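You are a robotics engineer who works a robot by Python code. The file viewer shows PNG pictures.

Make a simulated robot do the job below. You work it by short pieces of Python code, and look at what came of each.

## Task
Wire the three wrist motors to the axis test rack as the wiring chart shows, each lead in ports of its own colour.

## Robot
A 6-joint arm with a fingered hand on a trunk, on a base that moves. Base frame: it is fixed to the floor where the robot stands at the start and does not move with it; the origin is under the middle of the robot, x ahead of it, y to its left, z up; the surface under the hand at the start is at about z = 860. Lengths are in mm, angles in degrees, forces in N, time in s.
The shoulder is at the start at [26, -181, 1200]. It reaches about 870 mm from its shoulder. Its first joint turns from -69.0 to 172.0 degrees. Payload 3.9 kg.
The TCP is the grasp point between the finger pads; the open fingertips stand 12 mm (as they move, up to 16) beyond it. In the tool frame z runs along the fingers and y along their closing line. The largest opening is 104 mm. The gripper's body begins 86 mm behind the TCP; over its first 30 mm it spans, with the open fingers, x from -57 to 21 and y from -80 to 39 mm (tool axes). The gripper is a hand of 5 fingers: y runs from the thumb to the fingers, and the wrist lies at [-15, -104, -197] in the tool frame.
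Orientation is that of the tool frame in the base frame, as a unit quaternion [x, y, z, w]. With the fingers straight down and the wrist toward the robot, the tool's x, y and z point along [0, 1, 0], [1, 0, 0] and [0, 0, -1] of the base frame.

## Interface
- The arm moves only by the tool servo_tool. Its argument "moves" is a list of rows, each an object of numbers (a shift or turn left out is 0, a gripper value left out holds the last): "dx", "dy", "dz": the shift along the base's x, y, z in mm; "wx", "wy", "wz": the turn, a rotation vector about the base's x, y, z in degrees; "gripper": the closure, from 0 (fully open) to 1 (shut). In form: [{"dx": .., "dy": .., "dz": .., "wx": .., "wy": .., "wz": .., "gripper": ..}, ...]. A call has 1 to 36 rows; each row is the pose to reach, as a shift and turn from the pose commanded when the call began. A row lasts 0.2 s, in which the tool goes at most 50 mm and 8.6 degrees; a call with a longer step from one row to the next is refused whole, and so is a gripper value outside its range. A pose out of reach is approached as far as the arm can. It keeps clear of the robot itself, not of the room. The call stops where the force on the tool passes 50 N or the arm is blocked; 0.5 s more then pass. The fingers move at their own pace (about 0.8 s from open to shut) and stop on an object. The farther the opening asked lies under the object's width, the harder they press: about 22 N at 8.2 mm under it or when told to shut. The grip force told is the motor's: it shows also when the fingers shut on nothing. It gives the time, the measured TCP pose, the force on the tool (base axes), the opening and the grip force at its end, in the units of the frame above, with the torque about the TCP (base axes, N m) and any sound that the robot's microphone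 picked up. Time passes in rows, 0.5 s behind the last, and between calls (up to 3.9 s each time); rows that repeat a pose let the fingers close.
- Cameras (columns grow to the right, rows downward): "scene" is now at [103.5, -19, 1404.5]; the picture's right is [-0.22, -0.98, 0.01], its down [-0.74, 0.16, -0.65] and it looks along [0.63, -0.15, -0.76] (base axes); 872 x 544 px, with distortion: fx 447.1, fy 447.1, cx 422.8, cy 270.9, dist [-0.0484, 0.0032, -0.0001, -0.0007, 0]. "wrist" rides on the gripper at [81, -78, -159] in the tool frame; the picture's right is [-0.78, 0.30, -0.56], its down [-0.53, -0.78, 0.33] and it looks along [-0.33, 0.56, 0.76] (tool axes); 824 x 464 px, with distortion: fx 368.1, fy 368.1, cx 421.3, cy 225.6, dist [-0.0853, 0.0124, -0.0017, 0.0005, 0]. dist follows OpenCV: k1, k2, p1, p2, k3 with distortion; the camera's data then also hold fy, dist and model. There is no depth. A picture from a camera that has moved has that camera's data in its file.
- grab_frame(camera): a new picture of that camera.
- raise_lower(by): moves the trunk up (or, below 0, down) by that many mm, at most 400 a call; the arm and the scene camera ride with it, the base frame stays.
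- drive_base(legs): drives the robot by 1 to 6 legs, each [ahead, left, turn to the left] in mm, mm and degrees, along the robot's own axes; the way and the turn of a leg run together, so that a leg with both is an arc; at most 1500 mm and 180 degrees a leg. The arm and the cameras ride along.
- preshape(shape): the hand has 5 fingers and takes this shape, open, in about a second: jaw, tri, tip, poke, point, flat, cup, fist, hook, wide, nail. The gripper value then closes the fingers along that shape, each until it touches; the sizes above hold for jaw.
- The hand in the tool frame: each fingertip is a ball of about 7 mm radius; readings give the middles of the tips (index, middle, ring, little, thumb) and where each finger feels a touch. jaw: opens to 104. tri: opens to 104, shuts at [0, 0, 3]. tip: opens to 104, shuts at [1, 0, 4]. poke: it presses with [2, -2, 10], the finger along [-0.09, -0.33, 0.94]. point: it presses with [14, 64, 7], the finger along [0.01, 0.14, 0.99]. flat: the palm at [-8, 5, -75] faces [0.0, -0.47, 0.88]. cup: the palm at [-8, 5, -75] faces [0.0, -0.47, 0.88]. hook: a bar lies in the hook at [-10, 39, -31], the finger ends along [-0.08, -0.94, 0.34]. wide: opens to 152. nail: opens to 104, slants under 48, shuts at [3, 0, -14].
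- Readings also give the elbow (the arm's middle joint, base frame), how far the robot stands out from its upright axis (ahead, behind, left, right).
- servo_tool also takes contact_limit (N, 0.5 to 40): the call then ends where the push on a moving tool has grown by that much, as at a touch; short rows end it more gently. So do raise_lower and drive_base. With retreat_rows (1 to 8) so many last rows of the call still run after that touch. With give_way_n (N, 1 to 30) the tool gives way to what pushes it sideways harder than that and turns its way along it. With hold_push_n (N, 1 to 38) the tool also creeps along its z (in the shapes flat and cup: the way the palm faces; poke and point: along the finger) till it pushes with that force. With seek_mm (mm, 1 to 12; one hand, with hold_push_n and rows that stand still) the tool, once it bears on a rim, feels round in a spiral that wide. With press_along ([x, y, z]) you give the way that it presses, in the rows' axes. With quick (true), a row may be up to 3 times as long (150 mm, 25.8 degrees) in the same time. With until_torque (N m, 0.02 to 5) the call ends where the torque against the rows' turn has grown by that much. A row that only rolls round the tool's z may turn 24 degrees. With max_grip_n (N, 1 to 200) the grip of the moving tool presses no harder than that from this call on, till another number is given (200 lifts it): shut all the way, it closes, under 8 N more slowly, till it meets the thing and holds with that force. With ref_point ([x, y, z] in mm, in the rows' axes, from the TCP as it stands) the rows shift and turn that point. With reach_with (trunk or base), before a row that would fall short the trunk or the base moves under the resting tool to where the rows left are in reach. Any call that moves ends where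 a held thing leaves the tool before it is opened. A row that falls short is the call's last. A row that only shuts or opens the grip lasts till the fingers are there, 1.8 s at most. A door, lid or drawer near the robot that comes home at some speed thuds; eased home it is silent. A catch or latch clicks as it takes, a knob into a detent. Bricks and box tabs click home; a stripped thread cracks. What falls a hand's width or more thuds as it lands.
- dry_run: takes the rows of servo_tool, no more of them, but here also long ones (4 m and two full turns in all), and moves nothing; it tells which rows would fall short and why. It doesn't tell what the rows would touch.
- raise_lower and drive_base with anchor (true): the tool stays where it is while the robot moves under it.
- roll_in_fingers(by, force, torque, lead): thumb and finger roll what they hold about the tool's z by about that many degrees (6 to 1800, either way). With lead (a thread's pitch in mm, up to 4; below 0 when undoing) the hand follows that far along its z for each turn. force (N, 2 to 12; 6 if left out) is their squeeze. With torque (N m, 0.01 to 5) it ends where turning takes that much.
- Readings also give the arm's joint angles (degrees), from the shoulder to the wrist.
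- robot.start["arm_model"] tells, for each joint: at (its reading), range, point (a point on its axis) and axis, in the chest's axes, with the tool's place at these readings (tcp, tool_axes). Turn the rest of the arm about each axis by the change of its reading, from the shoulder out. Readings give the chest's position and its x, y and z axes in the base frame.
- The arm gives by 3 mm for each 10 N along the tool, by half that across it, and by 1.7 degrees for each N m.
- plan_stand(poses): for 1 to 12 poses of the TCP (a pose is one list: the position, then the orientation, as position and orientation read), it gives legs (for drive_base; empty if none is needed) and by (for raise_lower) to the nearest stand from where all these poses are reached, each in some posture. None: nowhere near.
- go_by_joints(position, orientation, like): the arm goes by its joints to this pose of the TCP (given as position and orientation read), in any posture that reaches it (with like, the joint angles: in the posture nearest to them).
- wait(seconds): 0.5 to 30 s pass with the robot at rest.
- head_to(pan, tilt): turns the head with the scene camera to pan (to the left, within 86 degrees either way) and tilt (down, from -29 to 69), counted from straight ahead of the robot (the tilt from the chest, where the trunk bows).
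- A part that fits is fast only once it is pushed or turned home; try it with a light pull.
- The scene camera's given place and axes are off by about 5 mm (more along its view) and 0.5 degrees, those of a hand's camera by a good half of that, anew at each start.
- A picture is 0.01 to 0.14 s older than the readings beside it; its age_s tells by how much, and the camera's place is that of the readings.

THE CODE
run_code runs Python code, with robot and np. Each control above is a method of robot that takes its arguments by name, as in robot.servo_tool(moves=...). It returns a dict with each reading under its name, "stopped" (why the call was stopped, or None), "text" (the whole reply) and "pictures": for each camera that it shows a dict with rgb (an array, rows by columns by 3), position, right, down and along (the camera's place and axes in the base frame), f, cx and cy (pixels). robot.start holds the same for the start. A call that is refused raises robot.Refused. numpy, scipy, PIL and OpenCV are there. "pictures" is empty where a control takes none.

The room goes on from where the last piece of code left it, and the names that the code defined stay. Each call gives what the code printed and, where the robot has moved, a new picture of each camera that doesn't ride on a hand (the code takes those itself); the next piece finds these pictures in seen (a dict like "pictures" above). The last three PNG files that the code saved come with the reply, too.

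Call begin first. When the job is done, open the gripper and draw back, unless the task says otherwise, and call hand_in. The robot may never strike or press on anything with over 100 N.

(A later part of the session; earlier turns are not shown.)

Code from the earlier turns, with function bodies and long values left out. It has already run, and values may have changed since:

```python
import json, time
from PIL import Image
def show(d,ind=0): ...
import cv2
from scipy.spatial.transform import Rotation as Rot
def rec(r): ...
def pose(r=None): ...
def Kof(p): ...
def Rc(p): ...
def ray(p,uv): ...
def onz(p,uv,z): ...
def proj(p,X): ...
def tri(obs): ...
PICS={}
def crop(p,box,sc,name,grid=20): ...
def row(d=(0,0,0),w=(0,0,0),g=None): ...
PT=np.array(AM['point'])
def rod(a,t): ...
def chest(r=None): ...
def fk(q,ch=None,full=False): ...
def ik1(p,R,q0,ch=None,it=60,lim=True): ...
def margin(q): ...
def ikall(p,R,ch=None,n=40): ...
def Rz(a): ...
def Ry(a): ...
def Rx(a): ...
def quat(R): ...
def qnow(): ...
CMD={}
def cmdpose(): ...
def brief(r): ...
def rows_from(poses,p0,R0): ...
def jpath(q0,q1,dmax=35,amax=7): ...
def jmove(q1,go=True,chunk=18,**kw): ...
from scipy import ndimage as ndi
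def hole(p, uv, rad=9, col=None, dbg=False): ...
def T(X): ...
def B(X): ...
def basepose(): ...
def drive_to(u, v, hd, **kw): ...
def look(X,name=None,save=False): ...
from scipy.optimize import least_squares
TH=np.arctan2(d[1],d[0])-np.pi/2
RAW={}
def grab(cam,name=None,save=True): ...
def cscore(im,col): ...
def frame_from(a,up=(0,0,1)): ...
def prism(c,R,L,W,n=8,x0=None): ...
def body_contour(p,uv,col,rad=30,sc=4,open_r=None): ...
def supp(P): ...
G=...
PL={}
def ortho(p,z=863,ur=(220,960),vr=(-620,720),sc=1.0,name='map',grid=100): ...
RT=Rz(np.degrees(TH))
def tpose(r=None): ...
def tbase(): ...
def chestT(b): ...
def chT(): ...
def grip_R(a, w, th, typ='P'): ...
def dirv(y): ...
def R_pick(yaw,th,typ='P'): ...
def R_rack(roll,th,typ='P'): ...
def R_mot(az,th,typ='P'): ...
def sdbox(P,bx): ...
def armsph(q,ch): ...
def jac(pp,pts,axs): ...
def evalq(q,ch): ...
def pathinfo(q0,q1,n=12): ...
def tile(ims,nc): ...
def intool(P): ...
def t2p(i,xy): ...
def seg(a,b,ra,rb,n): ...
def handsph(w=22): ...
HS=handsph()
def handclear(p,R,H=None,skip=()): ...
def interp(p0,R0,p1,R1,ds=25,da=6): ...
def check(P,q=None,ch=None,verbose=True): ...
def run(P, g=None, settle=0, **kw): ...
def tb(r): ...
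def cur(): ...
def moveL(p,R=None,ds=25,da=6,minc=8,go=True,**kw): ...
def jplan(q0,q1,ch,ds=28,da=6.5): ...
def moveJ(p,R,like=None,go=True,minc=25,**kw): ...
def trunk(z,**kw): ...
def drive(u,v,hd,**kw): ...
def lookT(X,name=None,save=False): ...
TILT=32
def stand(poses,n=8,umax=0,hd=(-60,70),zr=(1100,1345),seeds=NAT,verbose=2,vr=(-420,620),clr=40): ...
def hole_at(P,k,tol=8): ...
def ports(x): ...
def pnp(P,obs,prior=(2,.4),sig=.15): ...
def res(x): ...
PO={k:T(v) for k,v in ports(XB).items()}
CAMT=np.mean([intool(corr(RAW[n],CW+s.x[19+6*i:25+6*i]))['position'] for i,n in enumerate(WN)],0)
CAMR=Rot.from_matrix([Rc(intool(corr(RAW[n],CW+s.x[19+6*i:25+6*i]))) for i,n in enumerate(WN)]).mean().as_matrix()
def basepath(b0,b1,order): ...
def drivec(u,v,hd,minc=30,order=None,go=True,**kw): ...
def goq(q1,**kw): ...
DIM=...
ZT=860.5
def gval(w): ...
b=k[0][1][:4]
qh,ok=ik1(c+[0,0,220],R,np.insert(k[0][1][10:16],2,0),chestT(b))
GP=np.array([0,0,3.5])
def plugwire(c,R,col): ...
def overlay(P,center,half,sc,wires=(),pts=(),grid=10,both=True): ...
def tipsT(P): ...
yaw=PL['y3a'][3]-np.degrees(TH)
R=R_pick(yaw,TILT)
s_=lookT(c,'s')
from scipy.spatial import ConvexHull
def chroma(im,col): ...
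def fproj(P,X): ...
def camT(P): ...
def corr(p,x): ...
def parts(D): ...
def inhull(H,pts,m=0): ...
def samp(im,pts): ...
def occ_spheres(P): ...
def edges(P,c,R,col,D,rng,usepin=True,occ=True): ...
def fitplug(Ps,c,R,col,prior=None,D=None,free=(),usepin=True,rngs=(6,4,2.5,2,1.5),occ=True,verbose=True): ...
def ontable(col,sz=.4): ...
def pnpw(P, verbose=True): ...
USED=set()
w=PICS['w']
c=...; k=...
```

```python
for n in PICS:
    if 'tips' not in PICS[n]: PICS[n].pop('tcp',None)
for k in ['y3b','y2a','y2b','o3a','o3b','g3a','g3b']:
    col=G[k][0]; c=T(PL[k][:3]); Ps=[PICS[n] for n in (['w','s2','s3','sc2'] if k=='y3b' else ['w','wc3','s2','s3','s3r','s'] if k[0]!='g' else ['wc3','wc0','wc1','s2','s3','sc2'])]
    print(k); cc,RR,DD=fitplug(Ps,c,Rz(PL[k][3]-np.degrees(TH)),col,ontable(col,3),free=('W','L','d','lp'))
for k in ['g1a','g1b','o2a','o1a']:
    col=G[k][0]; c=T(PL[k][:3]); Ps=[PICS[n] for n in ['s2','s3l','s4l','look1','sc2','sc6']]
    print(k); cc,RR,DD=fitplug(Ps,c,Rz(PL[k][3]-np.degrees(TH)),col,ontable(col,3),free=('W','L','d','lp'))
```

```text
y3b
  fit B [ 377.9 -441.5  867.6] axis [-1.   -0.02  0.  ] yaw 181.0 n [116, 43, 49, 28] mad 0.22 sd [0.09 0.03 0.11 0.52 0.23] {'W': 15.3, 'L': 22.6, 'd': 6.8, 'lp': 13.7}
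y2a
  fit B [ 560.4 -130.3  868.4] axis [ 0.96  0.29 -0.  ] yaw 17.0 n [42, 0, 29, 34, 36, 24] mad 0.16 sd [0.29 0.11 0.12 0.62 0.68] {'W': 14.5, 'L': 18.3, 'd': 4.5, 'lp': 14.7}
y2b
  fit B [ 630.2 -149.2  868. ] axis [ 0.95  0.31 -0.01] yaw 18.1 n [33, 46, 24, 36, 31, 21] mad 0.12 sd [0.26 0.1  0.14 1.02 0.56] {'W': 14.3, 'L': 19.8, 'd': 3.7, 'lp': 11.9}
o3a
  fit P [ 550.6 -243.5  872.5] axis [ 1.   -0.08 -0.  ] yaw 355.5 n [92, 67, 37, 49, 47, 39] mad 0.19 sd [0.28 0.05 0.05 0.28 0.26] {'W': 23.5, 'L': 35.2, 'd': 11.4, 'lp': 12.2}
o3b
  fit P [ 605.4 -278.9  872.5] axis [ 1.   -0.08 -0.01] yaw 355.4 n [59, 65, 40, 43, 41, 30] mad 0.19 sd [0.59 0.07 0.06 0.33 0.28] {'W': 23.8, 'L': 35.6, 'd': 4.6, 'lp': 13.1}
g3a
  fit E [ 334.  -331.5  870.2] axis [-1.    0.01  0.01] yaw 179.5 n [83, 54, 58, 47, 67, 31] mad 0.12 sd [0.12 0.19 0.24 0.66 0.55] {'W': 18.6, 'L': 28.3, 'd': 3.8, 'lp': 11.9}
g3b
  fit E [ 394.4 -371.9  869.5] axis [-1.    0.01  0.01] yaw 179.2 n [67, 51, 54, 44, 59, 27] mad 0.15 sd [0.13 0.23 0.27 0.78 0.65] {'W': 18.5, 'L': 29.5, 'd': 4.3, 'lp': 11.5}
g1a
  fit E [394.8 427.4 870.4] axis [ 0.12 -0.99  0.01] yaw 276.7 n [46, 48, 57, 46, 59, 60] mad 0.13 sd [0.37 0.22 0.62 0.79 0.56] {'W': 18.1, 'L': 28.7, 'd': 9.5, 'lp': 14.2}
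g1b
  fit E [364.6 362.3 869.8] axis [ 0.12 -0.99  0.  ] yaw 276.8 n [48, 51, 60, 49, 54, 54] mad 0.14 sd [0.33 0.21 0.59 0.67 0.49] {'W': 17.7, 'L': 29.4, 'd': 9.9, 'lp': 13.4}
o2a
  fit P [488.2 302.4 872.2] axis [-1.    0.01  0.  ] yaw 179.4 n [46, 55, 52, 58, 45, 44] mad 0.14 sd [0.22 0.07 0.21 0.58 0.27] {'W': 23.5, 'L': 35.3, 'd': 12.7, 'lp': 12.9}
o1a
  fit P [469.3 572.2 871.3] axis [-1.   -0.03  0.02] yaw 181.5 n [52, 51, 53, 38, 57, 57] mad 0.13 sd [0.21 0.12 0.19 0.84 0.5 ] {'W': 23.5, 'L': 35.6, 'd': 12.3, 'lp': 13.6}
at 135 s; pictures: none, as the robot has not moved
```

```python
DIM={'P':dict(W=23.5,L=35.5,d=12.5,lp=13.5,lc=14.,cab=7.),'E':dict(W=18.3,L=29.,d=9.8,lp=13.6,lc=14.,cab=5.),'B':dict(W=15.,L=22.8,d=6.8,lp=13.6,lc=14.,cab=4.)}
ZT=860.6
c=np.r_[T(PL['y3a'][:3])[:2],ZT+7.5]
c,Rp,_=fitplug([PICS[n] for n in ('w','s','s2','sc2')],c,Rz(180),'B',ontable('B'))
yaw=np.degrees(np.arctan2(Rp[1,0],Rp[0,0])); R=R_pick(yaw,TILT); gp=c-Rp[:,0]*1.0
moveL(gp+[0,0,14]-R@GP,R,g=gval(30),settle=1,minc=3)
p0,_=cur()
r=run([(p0-[0,0,z],R) for z in np.arange(2,17,1.)],contact_limit=3)
print(r['text']); print(gp-R@GP)
w=grab('wrist','w',False); s_=grab('scene','s',False)
Image.fromarray(tile(overlay(w,c,60,5,plugwire(c,Rp,'B'),tipsT(w))+overlay(s_,c+[0,0,5],30,10,plugwire(c,Rp,'B'),tipsT(s_)),2)).save('o.png')
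```

```text
fit B [ 317.4 -401.3  867.9] axis [-1.   -0.02  0.  ] yaw 181.3 n [66, 31, 45, 29] mad 0.20 sd [0.19 0.05 0.12 0.58 0.33] 
check ok True {'m': 24.43, 'cl': 86.37, 'sc': 196.86, 'sv': 0.33} hand (14.4, 'table', 0) jump 5 qend [  2.  34.   0.  96.  81. -91. -34.]
T[ 319.3 -401.6  884.7] q[2, 35, 0, 97, 82, -90, -34] F[-0.  -0.2  0.4] w 29.0 gf 0.1
  !! off by 3.9 mm 0.5 deg
T[ 320.7 -400.4  872.6] q[2, 33, 0, 95, 80, -90, -36] F[0.5 0.1 3.2] w 27.7 gf 0.2
  STOPPED: stopped in row 14: the force on the tool changed by as much as was asked; the commanded pose now lies on the row's line, as far along as the tool got
  touch: [-, -, -, -, [-4.8, -24.0, 13.0]] | stopped in row 14: the force on the tool changed by as much as was asked; the commanded pose now lies on the row's line, as far along as the tool got
clock: 139.1
position: [133.2, -495.4, 872.6]
orientation: [0.189, 0.942, 0.056, -0.271]
force: [0.5, -0.1, 3.2]
wrist_torque: [-0.03, 0.03, 0.04]
grip_width: 27.7
grasp_force: 0.2
shape: tip
fingertips: [[0.2, 20.5, 4.6], [-9.2, -4.9, -47.4], [-24.5, -7.2, -55.1], [-36.3, -8.9, -62.0], [-0.5, -22.4, 3.1]]
touch: [-, -, -, -, [-4.8, -24.0, 13.0]]
joint angles: [2.2, 33.1, 0.0, 94.7, 80.4, -90.1, -35.8]
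elbow: [-110.1, -670.5, 1073.2]
joints allow a turn about the tool's z of: [120.0, -40.0]
trunk travel left (down, up): [-450.0, 7.0]
robot x, y, heading: [-255.7, -338.6, 15.4]
stands out: [425.0, 321.0, 287.0, 459.0]
chest position: [-282.7, -349.6, 1346.7]
chest axes: [[0.9643, 0.2648, -0.0004], [-0.2648, 0.9643, 0.0031], [0.0013, -0.0029, 1.0]]
head pan, tilt: [-45.0, 62.5]
stopped in row 14: the force on the tool changed by as much as was asked; the commanded pose now lies on the row's line, as far along as the tool got
[ 320.21 -401.27  870.83]
at 139 s; pictures: scene, o.png
```

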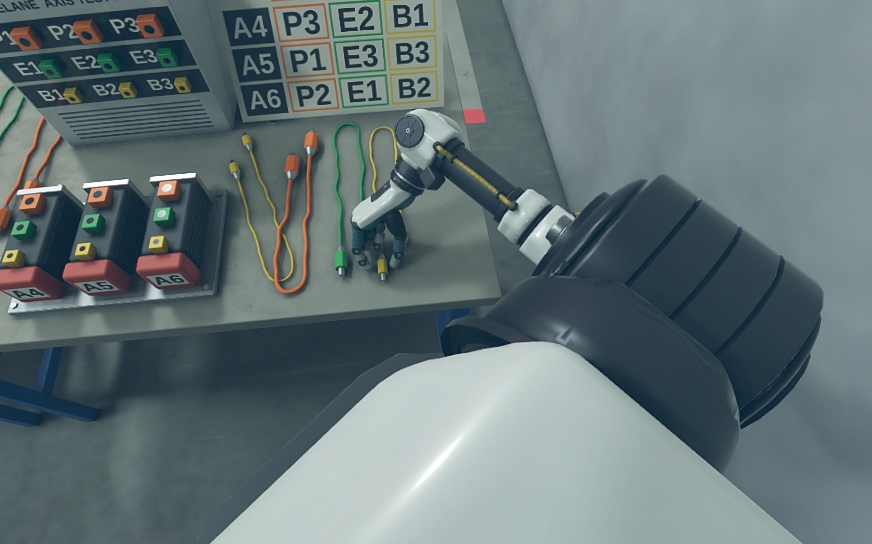

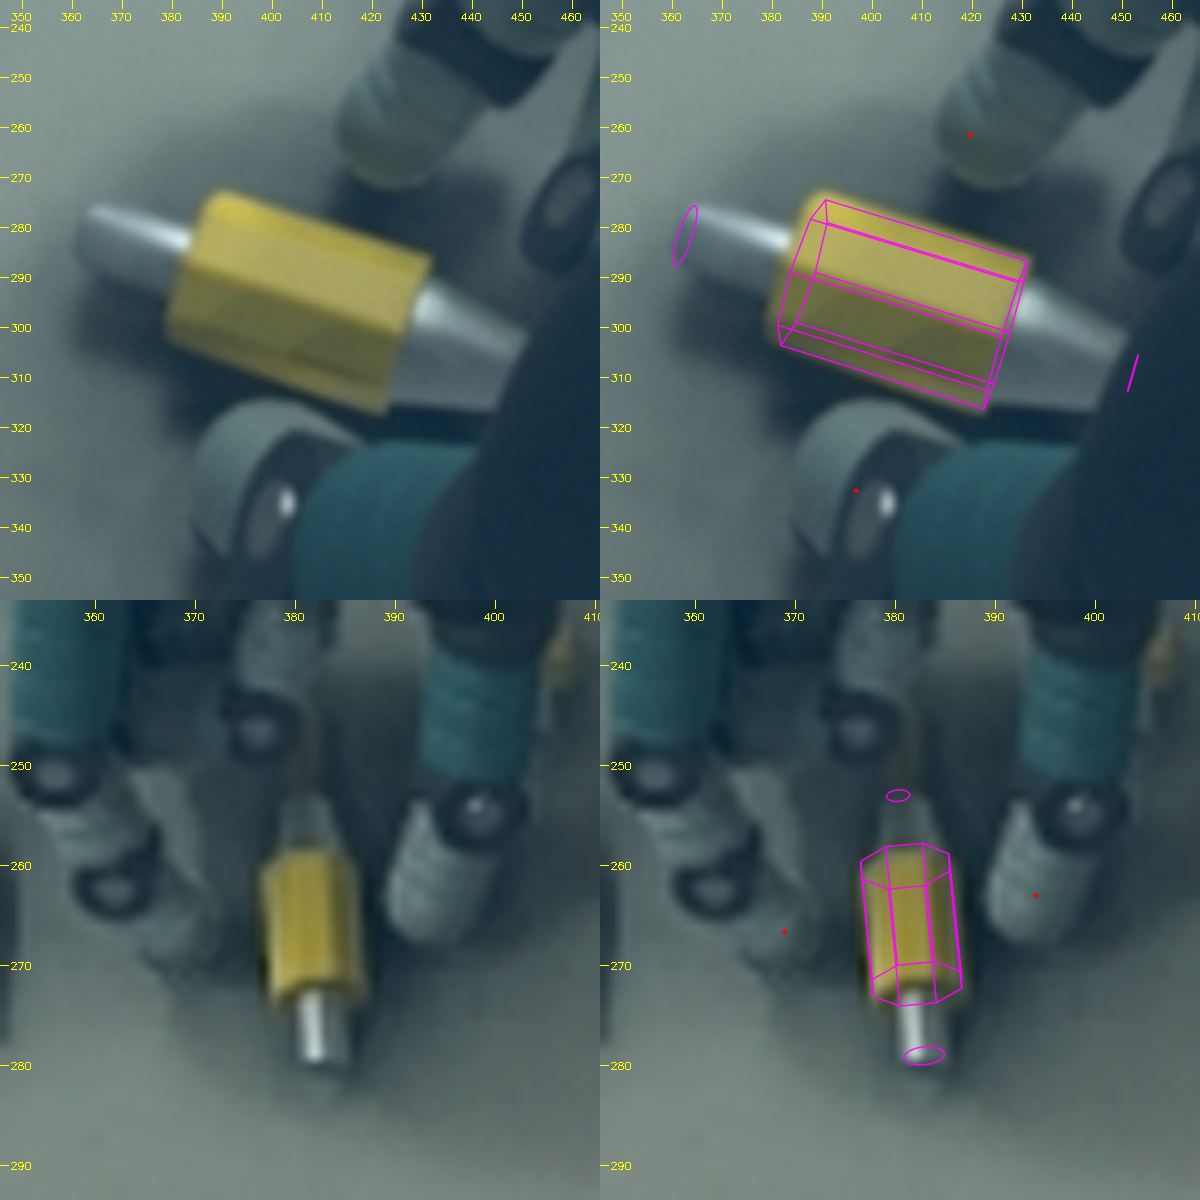

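```python
p0,R0=tpose()
CMD['v']=(np.r_[(gp-R@GP)[:2],p0[2]-1.0],R)   # commanded pose is about 1 mm deeper than the reading
p0,R0=cur()
run([(p0+[0,0,1.5],R)]*2)
r=run([cur()]*2,g=1.0); print(r['fingertips'],r.get('touch'))
p0,R0=cur()
r=run([(p0+[0,0,z],R) for z in (3,7,12,20,30,30)]); print(r['fingertips'],r.get('touch'))
w=grab('wrist','w',False); s_=grab('scene','s',False)
c1,R1,_=fitplug([w,s_],c+[0,0,30],Rp,'B')
def inhand(c,R,P=None):
    p,Rt=(T(P['tcp'][0]),RT.T@P['tcp'][1]) if P else tpose(); a=Rt.T@R[:,0]; cc=Rt.T@(c-p)
    print('  in hand c',np.round(cc,1),'tilt %.1f skew %.1f'%(np.degrees(np.arctan2(a[2],a[0])),np.degrees(np.arcsin(a[1])))); return cc,Rt.T@R
inhand(c1,R1)
Image.fromarray(tile(overlay(w,c1,60,5,plugwire(c1,R1,'B'),tipsT(w))+overlay(s_,c1,30,10,plugwire(c1,R1,'B'),tipsT(s_)),2)).save('o.png')
```

```text
T[ 322.  -400.4  873.7] q[2, 33, 0, 95, 81, -90, -36] F[ 1.3 -1.   0.4] w 28.7 gf 0.1
T[ 322.  -400.4  873.8] q[2, 33, 0, 95, 81, -90, -36] F[ 0.4 -0.1  0.8] w 10.8 gf 22.6
  mean force: [-0.09, -0.3, 0.22] | touch: [[2.2, 9.3, 3.8], -, -, -, [-0.9, -6.8, 3.2]]
[[1.8, 13.5, 4.3], [-9.9, -2.8, -54.5], [-23.9, -6.2, -63.9], [-36.5, -6.2, -67.2], [-1.7, -11.4, 2.2]] [[2.2, 9.3, 3.8], None, None, None, [-0.9, -6.8, 3.2]]
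T[ 320.5 -400.3  904. ] q[1, 37, 0, 100, 84, -90, -31] F[ 0.3  0.  -0.2] w 10.9 gf 22.0
  touch: [[0.2, 9.0, 3.2], -, -, -, [0.3, -6.6, 3.6]]
[[0.3, 12.7, 3.3], [-7.1, -1.9, -58.0], [-25.0, -5.9, -65.7], [-37.1, -7.3, -69.9], [-1.7, -12.2, 1.8]] [[0.2, 9.0, 3.2], None, None, None, [0.3, -6.6, 3.6]]
  fit B [ 315.  -400.7  897.6] axis [-1.   -0.03 -0.06] yaw 181.4 n [94, 20] mad 0.29 sd [0.16 0.32 0.68 1.37 0.53] 
  in hand c [ 1.2 -0.3  8.4] tilt 35.8 skew -0.5
at 143 s; pictures: scene, o.png
```

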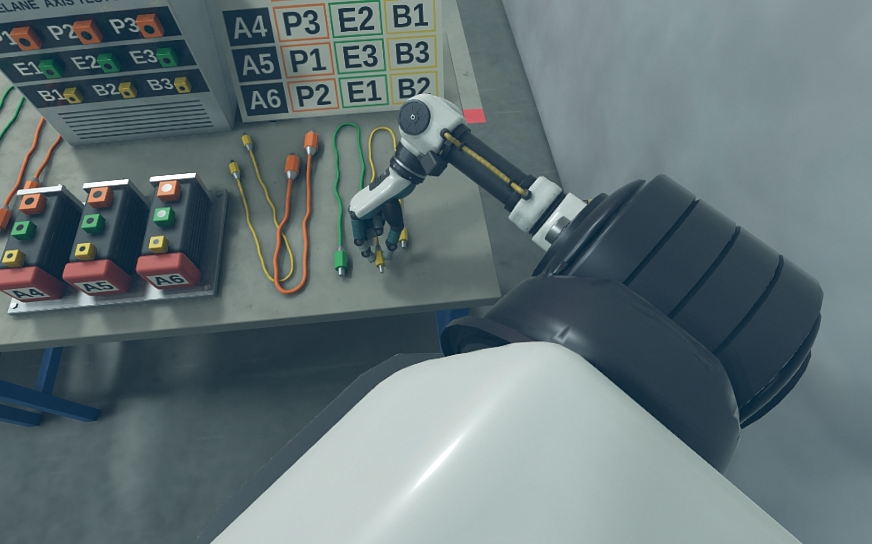

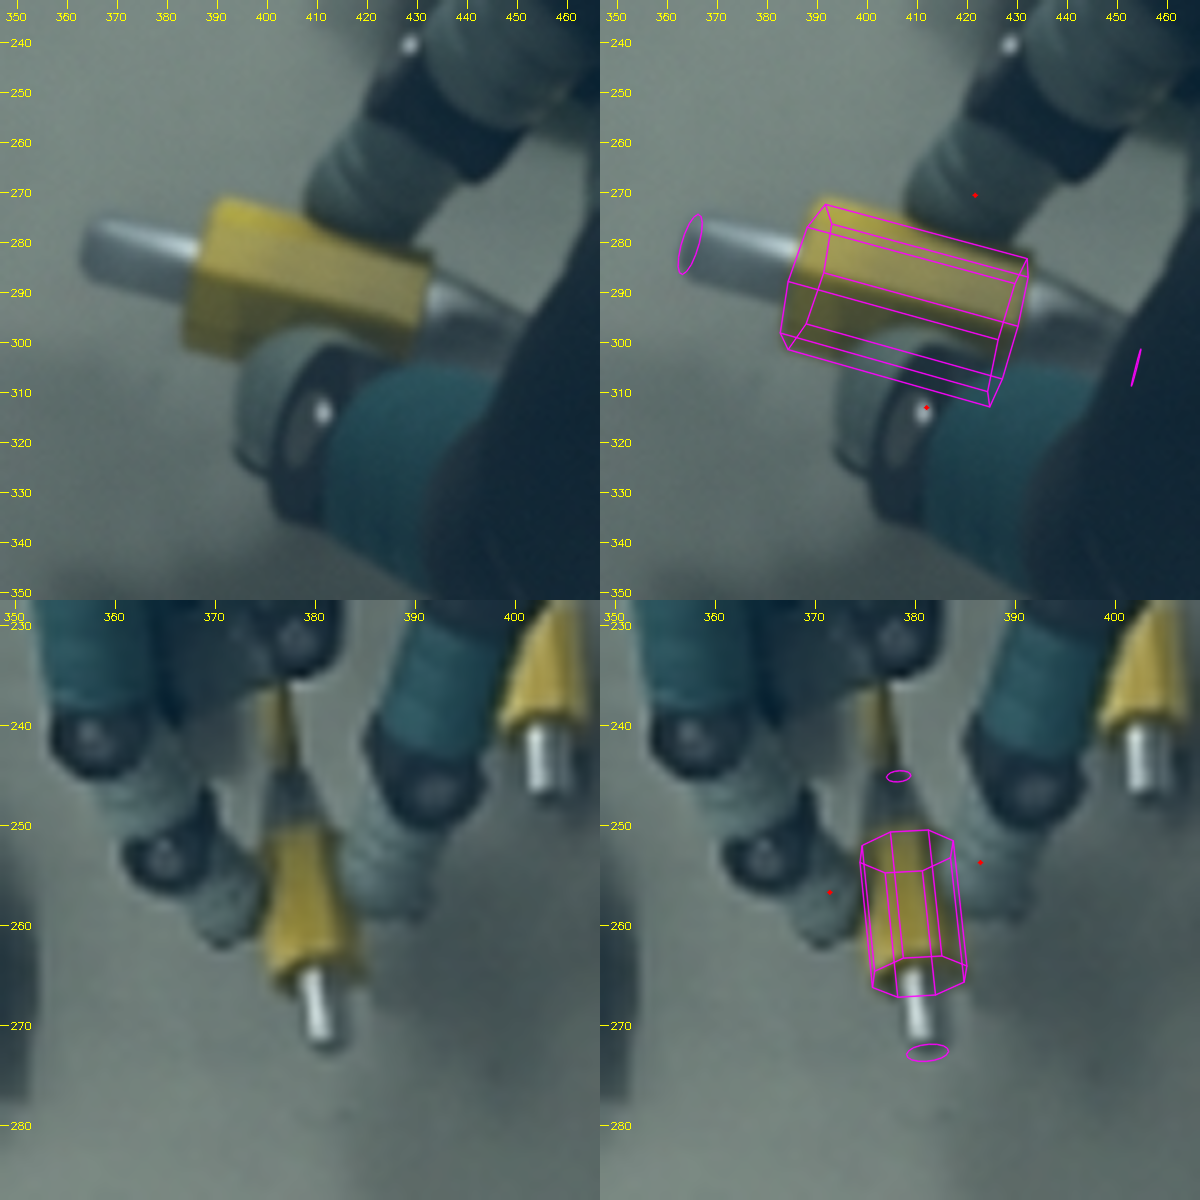

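```python
p0,R0=cur()
run([(p0-[0,0,z],R) for z in (10,20,26,29,30,30)])
run([cur()]*2,g=gval(22))
p0,R0=cur()
r=run([(p0+[-1.0,0,-2.2],R)]*3); print(r.get('touch'))
r=run([cur()]*2,g=1.0)
p0,R0=cur()
r=run([(p0+[0,0,z],R) for z in (3,7,12,20,35,50,70,70)]); print(r['fingertips'])
w=grab('wrist','w',False); s_=grab('scene','s',False)
c1,R1,_=fitplug([w,s_],c+[0,0,70],Rp,'B')
IH=inhand(c1,R1)
Image.fromarray(tile(overlay(w,c1,60,4,plugwire(c1,R1,'B'),tipsT(w))+overlay(s_,c1,30,8,plugwire(c1,R1,'B'),tipsT(s_)),4)).save('o.png')
```

```text
T[ 321.9 -401.2  872.9] q[2, 33, 0, 95, 81, -90, -36] F[ 0.2  0.1 -0.5] w 10.8 gf 21.8
  touch: [[0.6, 9.2, 3.4], -, -, -, [2.7, -7.5, 3.5]]
T[ 322.  -401.2  873.1] q[2, 33, 0, 95, 81, -90, -36] F[ 0.5  0.1 -0.4] w 18.3 gf 0.1
  mean force: [-0.21, 0.13, -0.32]
T[ 321.6 -401.8  872.1] q[2, 33, 0, 95, 80, -90, -36] F[1.3 0.7 3.4] w 22.5 gf 0.0
  mean force: [0.48, -0.5, 3.18] | touch: [-, -, -, -, [-4.9, -19.9, 10.9]]
[None, None, None, None, [-4.9, -19.9, 10.9]]
T[ 319.1 -400.2  870.5] q[2, 33, 0, 95, 80, -90, -36] F[0.3 1.  1.9] w 13.3 gf 10.7
  mean force: [0.03, -0.84, 2.92] | touch: [[0.3, 8.8, 3.5], -, -, -, [0.0, -8.3, 3.5]]
T[ 320.3 -400.7  942.7] q[1, 42, 0, 106, 88, -89, -25] F[-0.4  0.2  0.5] w 13.2 gf 10.4
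  touch: [[1.5, 8.3, 4.1], -, -, -, [0.9, -6.7, 2.8]]
[[1.8, 12.4, 3.4], [-9.3, -2.6, -59.0], [-25.5, -5.6, -65.0], [-37.2, -5.0, -71.3], [0.7, -13.3, 2.6]]
  fit B [ 314.7 -400.4  938.5] axis [-1.    0.04 -0.08] yaw 177.9 n [97, 26] mad 0.24 sd [0.15 0.29 0.61 1.34 0.6 ] 
  in hand c [2.5 0.4 6.5] tilt 36.4 skew 3.0
at 151 s; pictures: scene, o.png
```

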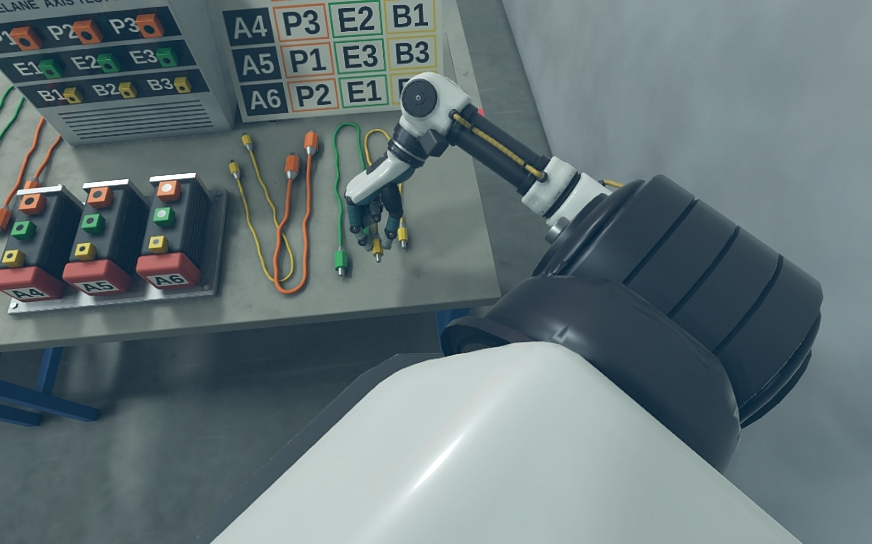

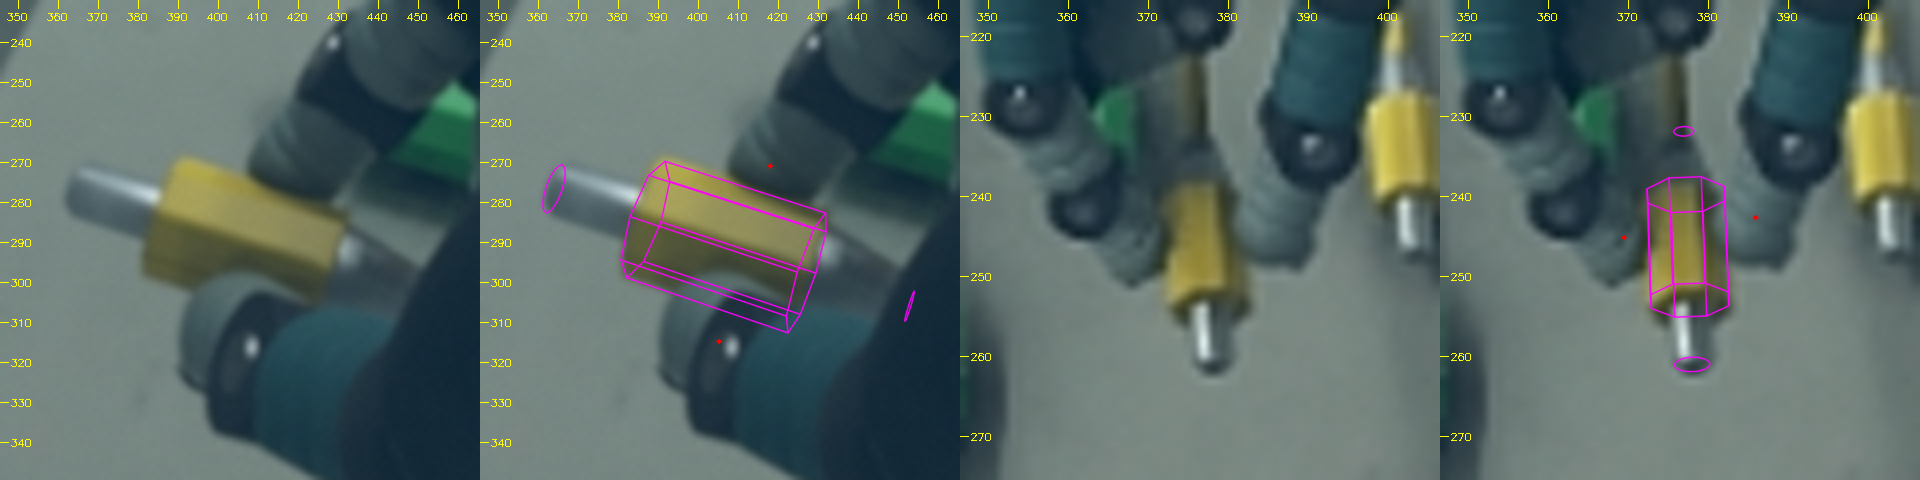

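```python
p0,R0=cur()
r=run([(p0-[0,0,z],R) for z in (20,40,60,66,66)])
r=run([cur()]*4,g=1.0,max_grip_n=200)
r=run([cur()]*3,g=0.95)
r=run([cur()]*3,g=1.0)
```

```text
T[ 320.2 -399.6  876. ] q[2, 34, 0, 95, 81, -90, -35] F[ 0.  -0.1 -0.1] w 13.2 gf 9.2
  touch: [[0.8, 8.1, 4.2], -, -, -, [0.4, -7.2, 3.2]]
T[ 320.1 -399.7  876.2] q[2, 34, 0, 96, 81, -90, -35] F[-0.9  0.4 -0.2] w 13.2 gf 9.5
  mean force: [0.11, 0.22, -0.26] | touch: [[0.0, 8.2, 4.7], -, -, -, [1.7, -6.9, 2.8]]
T[ 320.2 -399.8  876.2] q[2, 34, 0, 96, 81, -90, -35] F[-0.6  0.1  0.1] w 14.0 gf 9.5
  mean force: [0.04, 0.04, 0.11] | touch: [[1.2, 8.1, 2.5], -, -, -, [1.5, -7.0, 3.0]]
T[ 320.2 -399.8  876.2] q[2, 34, 0, 96, 81, -90, -35] F[-0.5  0.4  0.2] w 14.1 gf 10.1
  mean force: [0.18, 0.06, -0.04] | touch: [[0.9, 8.4, 3.0], -, -, -, [1.0, -7.6, 2.6]]
at 154 s; pictures: scene
```

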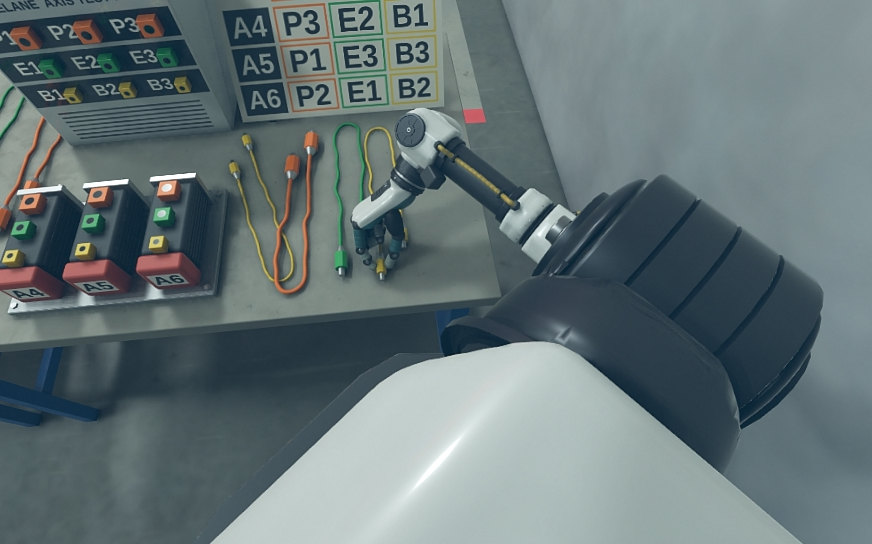

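```python
p0,R0=cur(); print(p0)
r=run([(p0-[0,0,z],R) for z in (2,3.0,3.0)])
run([cur()]*3,g=gval(24))
r=run([cur()]*3,g=1.0)
p0,R0=cur()
r=run([(p0+[0,0,z],R) for z in (3,7,12,20,35,50,70,70)]); print(r['fingertips'])
w=grab('wrist','w',False); s_=grab('scene','s',False)
c1,R1,_=fitplug([w,s_],c+[-2,0,70],Rp,'B')
IH=inhand(c1,R1)
Image.fromarray(tile(overlay(w,c1,60,4,plugwire(c1,R1,'B'),tipsT(w))+overlay(s_,c1,30,8,plugwire(c1,R1,'B'),tipsT(s_)),4)).save('o.png')
```

```text
[ 319.21 -401.27  874.9 ]
T[ 319.8 -399.7  872.6] q[2, 33, 0, 95, 81, -90, -36] F[ 0.7  0.1 -0.3] w 14.1 gf 9.7
  touch: [[1.1, 7.5, 2.8], -, -, -, [2.1, -7.1, 2.6]]
T[ 319.9 -399.9  872.5] q[2, 33, 0, 95, 81, -90, -36] F[0.1 0.6 0.5] w 24.9 gf 0.0
  mean force: [-0.04, -0.17, -0.05]
T[ 319.8 -399.9  872.4] q[2, 33, 0, 95, 81, -90, -36] F[0.4 0.2 1.8] w 11.6 gf 22.2
  mean force: [-0.02, 0.06, -0.03] | touch: [[1.3, 7.0, 3.2], -, -, -, [-0.3, -7.9, 2.0]]
T[ 319.6 -400.2  941.7] q[1, 42, 0, 106, 89, -89, -25] F[ 0.2 -0.1 -0.8] w 11.7 gf 22.0
  touch: [[1.1, 6.9, 3.1], -, -, -, [0.4, -8.0, 2.0]]
[[1.1, 11.4, 3.1], [-8.5, -1.9, -59.3], [-24.9, -4.5, -66.1], [-36.7, -6.2, -71.7], [0.1, -12.5, 1.8]]
  fit B [ 315.9 -402.1  939.2] axis [-1.    0.   -0.07] yaw 180.0 n [98, 21] mad 0.32 sd [0.13 0.25 0.53 1.37 0.59] 
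  in hand c [ 1.9 -1.8  4.1] tilt 36.2 skew 1.1
at 161 s; pictures: scene, o.png
```

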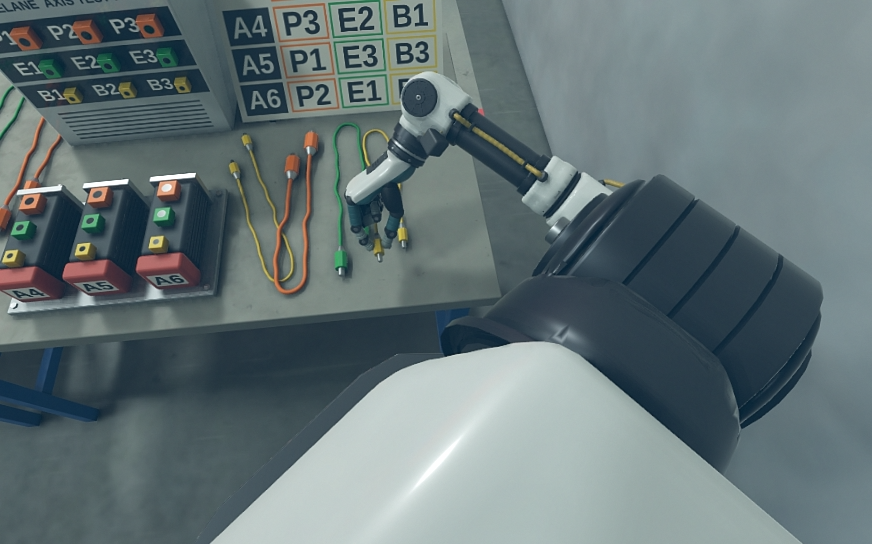

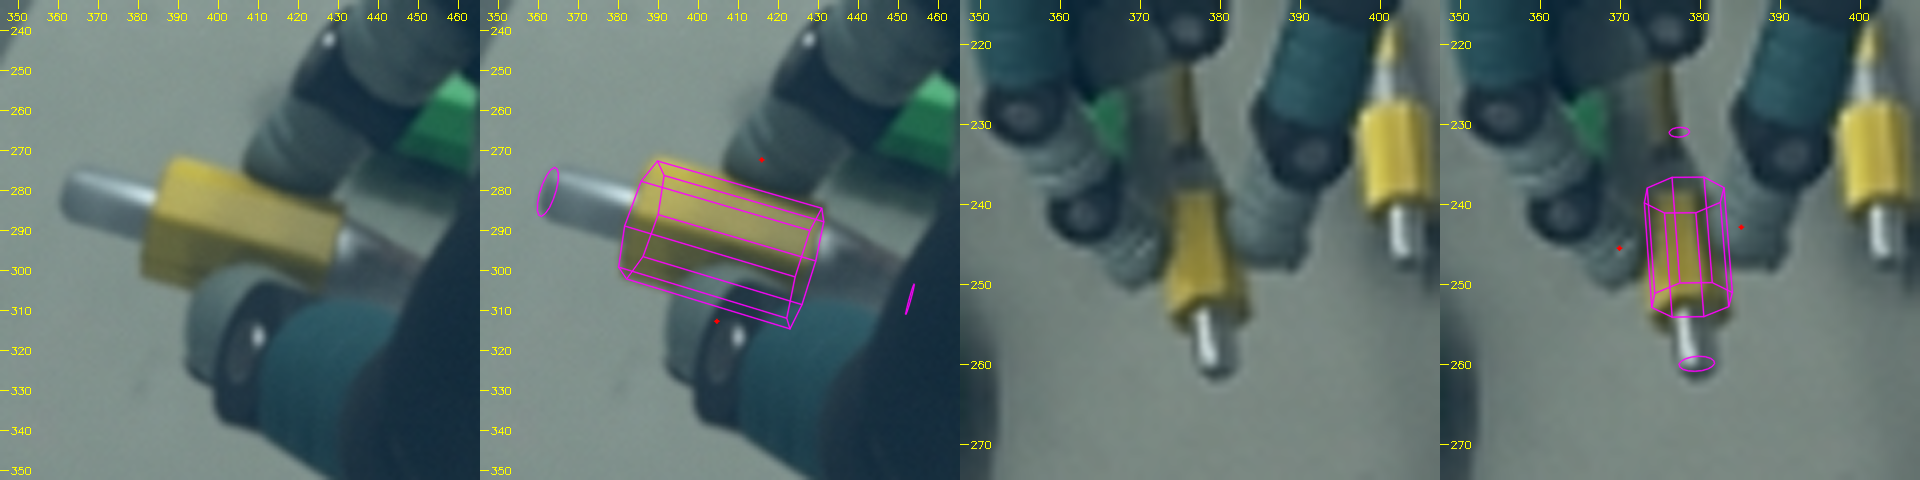

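```python
def headpos(ch,X):
    d=ch[1].T@(X-ch[0]); a=np.arctan2(d[1],d[0]); return ch[0]+ch[1]@np.array([25+95*np.cos(a),95*np.sin(a),200])
def vis(q,ch,pt=(20,0,17)):
    P,r,(p,R,pts,axs)=armsph(q,ch); X=p+R@np.array(pt,float); o=headpos(ch,X)
    sp=np.vstack([np.c_[P[:-1],r[:-1]*.9],np.c_[HS[:,:3]@R.T+p,HS[:,3]],np.r_[pts[1],80]]); d=o-X; L=np.linalg.norm(d); d/=L
    s=np.clip((sp[:,:3]-X)@d,0,L); dist=np.linalg.norm(sp[:,:3]-X-np.outer(s,d),axis=1)-sp[:,3]
    return float(dist.min()),R.T@d,L
def scan(p,R,seed,us=(0,-60,-120),vs=range(-300,560,60),hds=(-30,-15,0,15,30,45),zs=(1345,1270,1190),top=4,back=None,wv=1.):
    out=[]
    for z in zs:
      for u in us:
        for hd in hds:
            for v in vs:
                if min(np.hypot(u-290,v-652),np.hypot(u-290,v+545))<345: continue
                ch=chestT([u,v,hd,z]); 
                if not 330<np.linalg.norm(p+R@[-15,-104,-197]-(ch[0]+ch[1]@PT[1]))<680: continue
                q,ok=ik1(p,R,seed,ch,20)
                if not ok or q[5]>0: continue
                e=evalq(q,ch)
                if e['det']>0: continue
                m=e['m']
                if back is not None:
                    q2,ok=ik1(p+back,R,q,ch,20)
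                    if not ok: continue
                    m=min(m,margin(q2)+5)
                vv,d,L=vis(q,ch); out.append((min(m,25)/25+min(e['sv'],.25)*4+min(e['cl'],45)/30+min(e['sc'],50)/50+wv*min(vv,12)/12-L/1500,[u,v,hd,z],q,e,vv,d,L))
    out.sort(key=lambda t:-t[0])
    for o in out[:top]: print('  %.2f'%o[0],o[1],np.round(o[2]),{k:round(float(v),2) for k,v in o[3].items()},'vis %.0f'%o[4],np.round(o[5],2),round(o[6]))
    return out
t0=time.time()
for roll in (-20,0,25,45):
    print(roll,handclear(PO['B3']-[18,0,0],R_rack(roll,34))); scan(PO['B3']-[35,0,0],R_rack(roll,34),[45,15,0,60,-10,-75,100],top=3,back=np.array([-70,0,30]),zs=(1345,1220)); print(time.time()-t0)
```

```text
-20 (7.9, 'rackports', 0)
  2.65 [-120, 120, 30, 1345] [ 35.  14.   0.  49. -54. -80. 127.] {'m': 35.21, 'cl': 22.02, 'sc': 202.57, 'sv': 0.28, 'det': -1.41} vis -6 [-0.26  0.04 -0.97] 892
  2.54 [0, -60, 30, 1345] [ 29.  -9.   0.  60. -73. -94. 128.] {'m': 13.95, 'cl': 22.07, 'sc': 133.6, 'sv': 0.35, 'det': -1.64} vis -2 [-0.2   0.23 -0.95] 785
  2.45 [-60, 60, 30, 1345] [ 28.   6.   0.  63. -60. -88. 124.] {'m': 26.84, 'cl': 22.03, 'sc': 152.37, 'sv': 0.36, 'det': -1.61} vis -9 [-0.23  0.1  -0.97] 837
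3.681220769882202
0 (7.9, 'rackports', 0)
  3.26 [-120, 300, 0, 1220] [ 63.   4.   0.  40. -36. -70. 102.] {'m': 26.78, 'cl': 55.2, 'sc': 270.34, 'sv': 0.23, 'det': -1.17} vis -7 [-0.36 -0.39 -0.85] 854
  3.18 [-120, -120, 30, 1220] [ 60.  -5.   0.  44. -51. -95. 127.] {'m': 18.28, 'cl': 42.87, 'sc': 254.31, 'sv': 0.26, 'det': -1.45} vis -4 [-0.39  0.04 -0.92] 783
  3.09 [-120, 360, 0, 1220] [ 66.   9.   0.  34. -32. -64. 100.] {'m': 31.89, 'cl': 67.7, 'sc': 284.12, 'sv': 0.19, 'det': -0.93} vis -7 [-0.35 -0.44 -0.83] 879
7.702143907546997
25 (7.8, 'rackports', 0)
  3.42 [-60, 360, 15, 1220] [ 36.  46.   0.  80.  23. -90. 111.] {'m': 24.61, 'cl': 51.64, 'sc': 302.86, 'sv': 0.26, 'det': -0.83} vis -6 [-0.45 -0.64 -0.63] 837
  3.36 [-120, 0, 15, 1220] [ 57.  -4.   0.  61. -26. -93. 120.] {'m': 18.69, 'cl': 50.03, 'sc': 244.53, 'sv': 0.36, 'det': -1.56} vis -2 [-0.43 -0.31 -0.85] 783
  3.20 [-120, -60, 15, 1220] [ 60. -10.   0.  54. -30. -91. 125.] {'m': 12.72, 'cl': 61.72, 'sc': 248.75, 'sv': 0.31, 'det': -1.51} vis -3 [-0.42 -0.25 -0.87] 780
12.02764344215393
45 (7.9, 'rackports', 0)
  3.83 [0, 360, 0, 1345] [ 38.  27.   0.  64.  30. -79. 101.] {'m': 36.39, 'cl': 78.02, 'sc': 259.2, 'sv': 0.28, 'det': -1.13} vis -1 [-0.45 -0.75 -0.48] 881
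  3.72 [0, 300, 0, 1345] [ 34.  22.   0.  73.  24. -82. 107.] {'m': 32.7, 'cl': 78.04, 'sc': 226.52, 'sv': 0.36, 'det': -1.25} vis -3 [-0.44 -0.73 -0.53] 857
  3.72 [0, 300, -15, 1345] [ 49.   3.   0.  52.  12. -76.  96.] {'m': 25.52, 'cl': 78.02, 'sc': 232.37, 'sv': 0.26, 'det': -1.23} vis -3 [-0.44 -0.73 -0.53] 857
16.253344774246216
at 161 s; pictures: none, as the robot has not moved
```

```python
def drivea(u,v,hd,order=None,go=True):
    b0=tbase(); b1=np.array([u,v,hd,b0[3]],float); p,R=cur(); best=None
    for o in ([order] if order else ['move','turn']):
        bp=basepath(b0,b1,o); bp=bp[0::2]+bp[1::2] if o=='move' else bp[1::2]+bp[0::2]
        q=qnow(); w=dict(m=999,cl=999,sc=999,sv=9); ok=True
        for b in bp:
            ch=chestT(b); q,k=ik1(p,R,q,ch); ok&=k; e=evalq(q,ch); ok&=e['det']<0
            for k in w: w[k]=min(w[k],e[k])
        print('  anchor',o,ok,{k:round(float(x),2) for k,x in w.items()},np.round(q))
        sc=(min(w['m'],20)/20+min(w['sv'],.2)*5+min(w['cl'],40)/40) if ok and w['cl']>10 and w['m']>3 and w['sv']>.08 else -1
        if best is None or sc>best[0]+.05: best=(sc,o)
    if not go: return best
    assert best[0]>0,'anchor check failed'
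    return drive(u,v,hd,turn_first=best[1]=='turn',anchor=True)
moveL([380,-380,1010],R_pick(160,TILT))
moveL([430,-300,1060],R_pick(90,TILT),settle=1)
lookT([480,-330,930],'s')
for b in [(-80,-150,20),(-60,0,20),(-60,100,10)]: drivea(*b,go=False)
```

```text
check ok True {'m': 29.81, 'cl': 160.46, 'sc': 230.85, 'sv': 0.25} hand (88.5, 'table', 0) jump 6 qend [  3.  52.   0. 110.  90. -74.  -4.]
T[ 381.  -378.8 1010.7] q[2, 53, 0, 111, 91, -73, -4] F[0.2 0.4 0.2] w 11.7 gf 21.4
  touch: [[1.1, 6.5, 3.0], -, -, -, [-0.6, -8.5, 2.2]]
check ok True {'m': 16.69, 'cl': 136.71, 'sc': 63.79, 'sv': 0.22} hand (143.7, 'table', 0) jump 9 qend [  8.   8.   0. 125.   3. -86.  53.]
T[ 430.8 -299.9 1059.6] q[8, 8, 0, 126, 4, -87, 54] F[-0.5 -0.3 -1.2] w 11.6 gf 22.2
  touch: [[0.9, 6.8, 2.9], -, -, -, [0.4, -7.1, 2.0]]
  anchor move False {'m': -0.5, 'cl': 141.04, 'sc': 67.18, 'sv': 0.0} [-28.  80.   0. 127.  34. -33.  90.]
  anchor turn False {'m': 1.92, 'cl': 141.39, 'sc': 54.46, 'sv': 0.04} [-34.  89.   0. 126.  29. -23. 100.]
  anchor move False {'m': -0.5, 'cl': 95.52, 'sc': 67.18, 'sv': 0.0} [ 170.   79.    0.  144.   95.  -71. -104.]
  anchor turn False {'m': -0.5, 'cl': 141.39, 'sc': 54.46, 'sv': 0.0} [-36. 111.   0.  87. 164. -17. -61.]
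  anchor move False {'m': -0.5, 'cl': 87.83, 'sc': 67.18, 'sv': 0.0} [ -66.  129.    0.    2.  164. -116.  -52.]
  anchor turn False {'m': -0.5, 'cl': 141.39, 'sc': 55.42, 'sv': 0.01} [-25. 101.   0.  95. 142. -19. -10.]
at 166 s; pictures: scene
```

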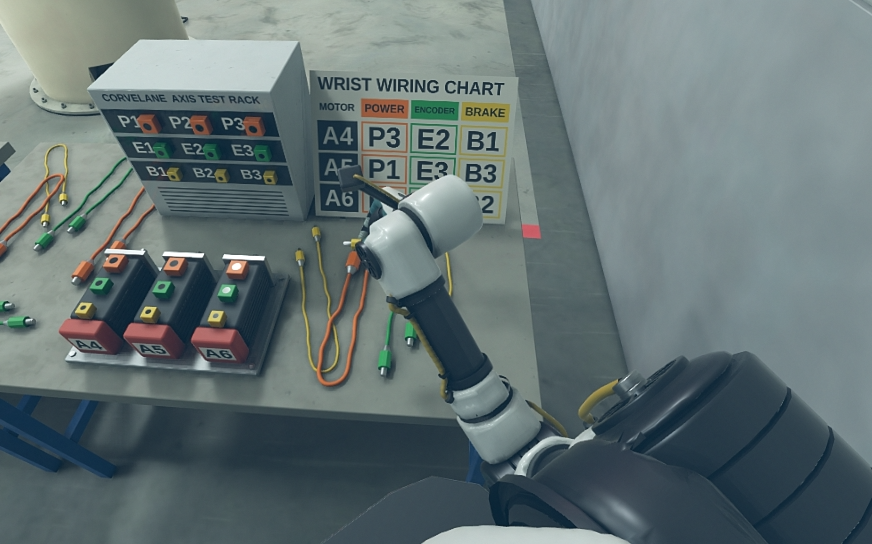

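```python
def wcam(p,R):
    o={k:RAW['wc0'][k] for k in ('f','fy','cx','cy','dist')}; o['position']=p+R@CAMT; o['right'],o['down'],o['along']=(R@CAMR).T; o['T']=True; return o
def nports(p,R):
    P=wcam(p,R); n=[]
    for k,X in PO.items():
        if k in USED: continue
        d=X-P['position']; L=np.linalg.norm(d); nrm=np.array([1,0,0]) if len(k)==2 else np.array([0,0,-1])
        if d@P['along']/L<.6 or d@nrm/L<.25: continue
        uv=fproj(P,X)
        if 25<uv[1]<440 and 25<uv[0]<800 and (uv[0]<370 or uv[1]<140): n.append(k)
    return n
def inspect_scan(b,pos,seed,top=6,Rs=None):
    ch=chestT(b); out=[]
    for p in pos:
        for yaw in range(0,181,20):
            for roll in (-30,0,30,60):
              for pit in (0,30,60):
                R=Rz(yaw)@Ry(pit)@R_rack(roll,34); q,ok=ik1(np.array(p,float),R,seed,ch,25)
                if not ok or q[5]>0: continue
                e=evalq(q,ch)
                if e['det']>0 or e['m']<15 or e['sv']<.17 or e['cl']<40 or handclear(np.array(p,float),R)[0]<40: continue
                v,d,L=vis(q,ch,(17,0,15)); ang=np.degrees(np.arccos(abs(d@np.array([.41,-.39,-.82])))); n=nports(np.array(p,float),R)
                out.append((min(v,8)/4+min(ang,70)/35+min(len(n),4)/2-np.abs(q-seed).max()/150,p,yaw,roll,pit,np.round(q),round(v),round(ang),np.round(d,2),round(L),len(n)))
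    out.sort(key=lambda t:-t[0])
    for o in out[:top]: print('  %.2f'%o[0],*o[1:])
    return out
b=[-30,380,0,1345]
for roll in (0,20,40): 
    q,ok=ik1(PO['B3']-[18,0,0],R_rack(roll,34),[45,15,0,60,-10,-75,100],chestT(b)); print(roll,ok,q,evalq(q,chestT(b)))
o=inspect_scan(b,[(520,-100,1080)],np.array([40,25,0,75,20,-80,80]))
```

```text
0 True [ 42.42  12.33   0.    48.17 -29.21 -59.16 104.04] {'m': np.float64(35.3251426356976), 'cl': np.float64(60.17708333671692), 'sc': np.float64(226.15957625128726), 'sv': np.float64(0.27305834619286606), 'det': np.float64(-1.1180591264244295)}
20 True [ 46.42  17.61   0.    48.33  -3.3  -65.42  97.72] {'m': np.float64(40.606143987928306), 'cl': np.float64(60.1761182137202), 'sc': np.float64(253.82116492902867), 'sv': np.float64(0.2532498519695583), 'det': np.float64(-1.0625459014421246)}
40 True [ 54.31  23.11   0.    36.77  19.92 -67.47  92.07] {'m': np.float64(34.76590611435371), 'cl': np.float64(60.26307872220961), 'sc': np.float64(287.10303985387475), 'sv': np.float64(0.13974289216699423), 'det': np.float64(-0.6855355771377418)}
  5.50 (520, -100, 1080) 40 30 0 [ 38.  43.   0.  73.  51. -89.  59.] 10 60 [-0.06 -0.98 -0.18] 792 8
  4.87 (520, -100, 1080) 120 60 60 [ 58.  14.   0.  43. -27. -93. -10.] 11 51 [ 0.01 -0.95 -0.3 ] 792 4
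  4.70 (520, -100, 1080) 40 0 0 [ 15.  47.   0.  97.  33. -63.  68.] 14 30 [ 0.21 -0.79 -0.57] 793 7
  4.69 (520, -100, 1080) 60 0 0 [ 19.  52.   0.  88.  59. -60.  40.] 18 33 [ 0.44 -0.79 -0.42] 787 8
  4.65 (520, -100, 1080) 80 0 0 [ 33.  50.   0.  71.  74. -73.   7.] 20 40 [ 0.66 -0.7  -0.27] 781 9
  4.56 (520, -100, 1080) 20 30 0 [ 30.  44.   0.  85.  42. -87.  85.] 4 57 [-0.25 -0.9  -0.36] 798 8
at 166 s; pictures: none, as the robot has not moved
```

```python
def tplan(b1,q1,n,first,anchor=None):
    b0=tbase(); b1=np.r_[b1[:3],b0[3]].astype(float); q0=qnow(); q1=np.array(q1,float); steps=[]; samples=[]; b,q=b0,q0
    fr=[(k+1)/n for k in range(n)]
    seq=[]
    if first=='half':
        seq=[('q',.5/n)]
        for k in range(n): seq+=[('b',fr[k]),('q',min(1,fr[k]+.5/n))]
    else:
        for f in fr: seq+=[('q',f),('b',f)] if first=='arm' else [('b',f),('q',f)]
    for kind,f in seq:
        bn=b0+(b1-b0)*f if kind=='b' else b; qn=q0+(q1-q0)*f if kind=='q' else q
        m=max(3,int(max(np.abs(qn-q).max()/8,np.abs(bn-b)[:2].max()/50,abs(bn[2]-b[2])/5)))
        for t in np.linspace(0,1,m+1)[1:]: samples.append((b+(bn-b)*t,q+(qn-q)*t))
        steps.append((kind,bn,qn)); b,q=bn,qn
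    PP=[];w=dict(m=999,cl=999,sc=999,sv=9);hc=999;det=-9
    for b,q in samples:
        ch=chestT(b); p,R=fk(q,ch); PP.append(p); e=evalq(q,ch); det=max(det,e['det']); hc=min(hc,handclear(p,R)[0])
        for k in w: w[k]=min(w[k],e[k])
    PP=np.array(PP); da=np.linalg.norm(PP-anchor,axis=1).max() if anchor is not None else 0
    print('  n',n,first,{k:round(float(v),2) for k,v in w.items()},'det %.2f hand %.0f'%(det,hc),'box',np.round(PP.min(0)),np.round(PP.max(0)),'far %.0f'%da)
    return dict(steps=steps,w=w,hc=hc,det=det,da=da,PP=PP)
def leg_to(b1):
    b0=tbase(); h=np.radians(b0[2]); d=np.array(b1[:2])-b0[:2]; a=np.array([np.cos(h)*d[0]+np.sin(h)*d[1],-np.sin(h)*d[0]+np.cos(h)*d[1]]); th=np.radians(b1[2]-b0[2])
    if ARC and abs(th)>1e-3:
        V=np.array([[np.sin(th),-(1-np.cos(th))],[1-np.cos(th),np.sin(th)]])/th; a=np.linalg.solve(V,a)
    return [float(a[0]),float(a[1]),float(np.degrees(th))]
ARC=True
def dleg(b1,quiet=False,**kw):
    lg=leg_to(b1)
    if np.hypot(lg[0],lg[1])<4 and abs(lg[2])<.6: return
    r=rec(robot.drive_base(legs=[lg],**kw)); CMD.pop('v',None)
    err=tbase()[:3]-np.array(b1[:3])
    if not quiet or r['stopped'] or np.abs(err).max()>12: print('  base',np.round(tbase(),1),'err',np.round(err,1),end=' '); tb(r)
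    assert not r['stopped'],'drive stopped'
    return r
Rins=Rz(45)@R_rack(30,34); b1=np.array([-30,380,0,1345.]); q1,ok=ik1(np.array([520,-120,1090.]),Rins,[38,43,0,73,51,-89,59],chestT(b1)); print(q1,ok)
A=np.array([400,-441,868])
for n in (1,2,3):
    for f in ('arm','base','half'): tplan(b1,q1,n,f,A)
```

```text
[ 44.84  43.41   0.    63.32  50.91 -90.95  48.65] True
  n 1 arm {'m': 24.05, 'cl': 132.17, 'sc': 107.28, 'sv': 0.21} det -0.73 hand 69 box [ 461. -455. 1034.] [ 646. -120. 1093.] far 410
  n 1 base {'m': 18.1, 'cl': 114.71, 'sc': 65.5, 'sv': 0.21} det -0.57 hand 71 box [ 437. -269. 1034.] [ 531.  137. 1093.] far 613
  n 1 half {'m': 24.05, 'cl': 112.52, 'sc': 114.24, 'sv': 0.21} det -0.76 hand 51 box [ 467. -334. 1035.] [ 574.   33. 1093.] far 518
  n 2 arm {'m': 24.05, 'cl': 131.9, 'sc': 114.24, 'sv': 0.21} det -0.76 hand 78 box [ 467. -334. 1035.] [ 621. -120. 1093.] far 410
  n 2 base {'m': 18.1, 'cl': 113.14, 'sc': 65.5, 'sv': 0.21} det -0.57 hand 50 box [ 438. -267. 1035.] [ 572.   33. 1093.] far 518
  n 2 half {'m': 23.31, 'cl': 121.18, 'sc': 89.85, 'sv': 0.21} det -0.66 hand 67 box [ 447. -301. 1034.] [ 606.  -43. 1093.] far 458
  n 3 arm {'m': 24.05, 'cl': 117.56, 'sc': 97.99, 'sv': 0.21} det -0.69 hand 68 box [ 454. -309. 1034.] [ 602. -120. 1093.] far 410
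  n 3 base {'m': 18.1, 'cl': 98.11, 'sc': 65.5, 'sv': 0.21} det -0.57 hand 54 box [ 437. -269. 1034.] [ 582.  -17. 1093.] far 478
  n 3 half {'m': 21.58, 'cl': 115.43, 'sc': 81.72, 'sv': 0.21} det -0.63 hand 54 box [ 441. -296. 1034.] [ 593.  -69. 1093.] far 440
at 166 s; pictures: none, as the robot has not moved
```

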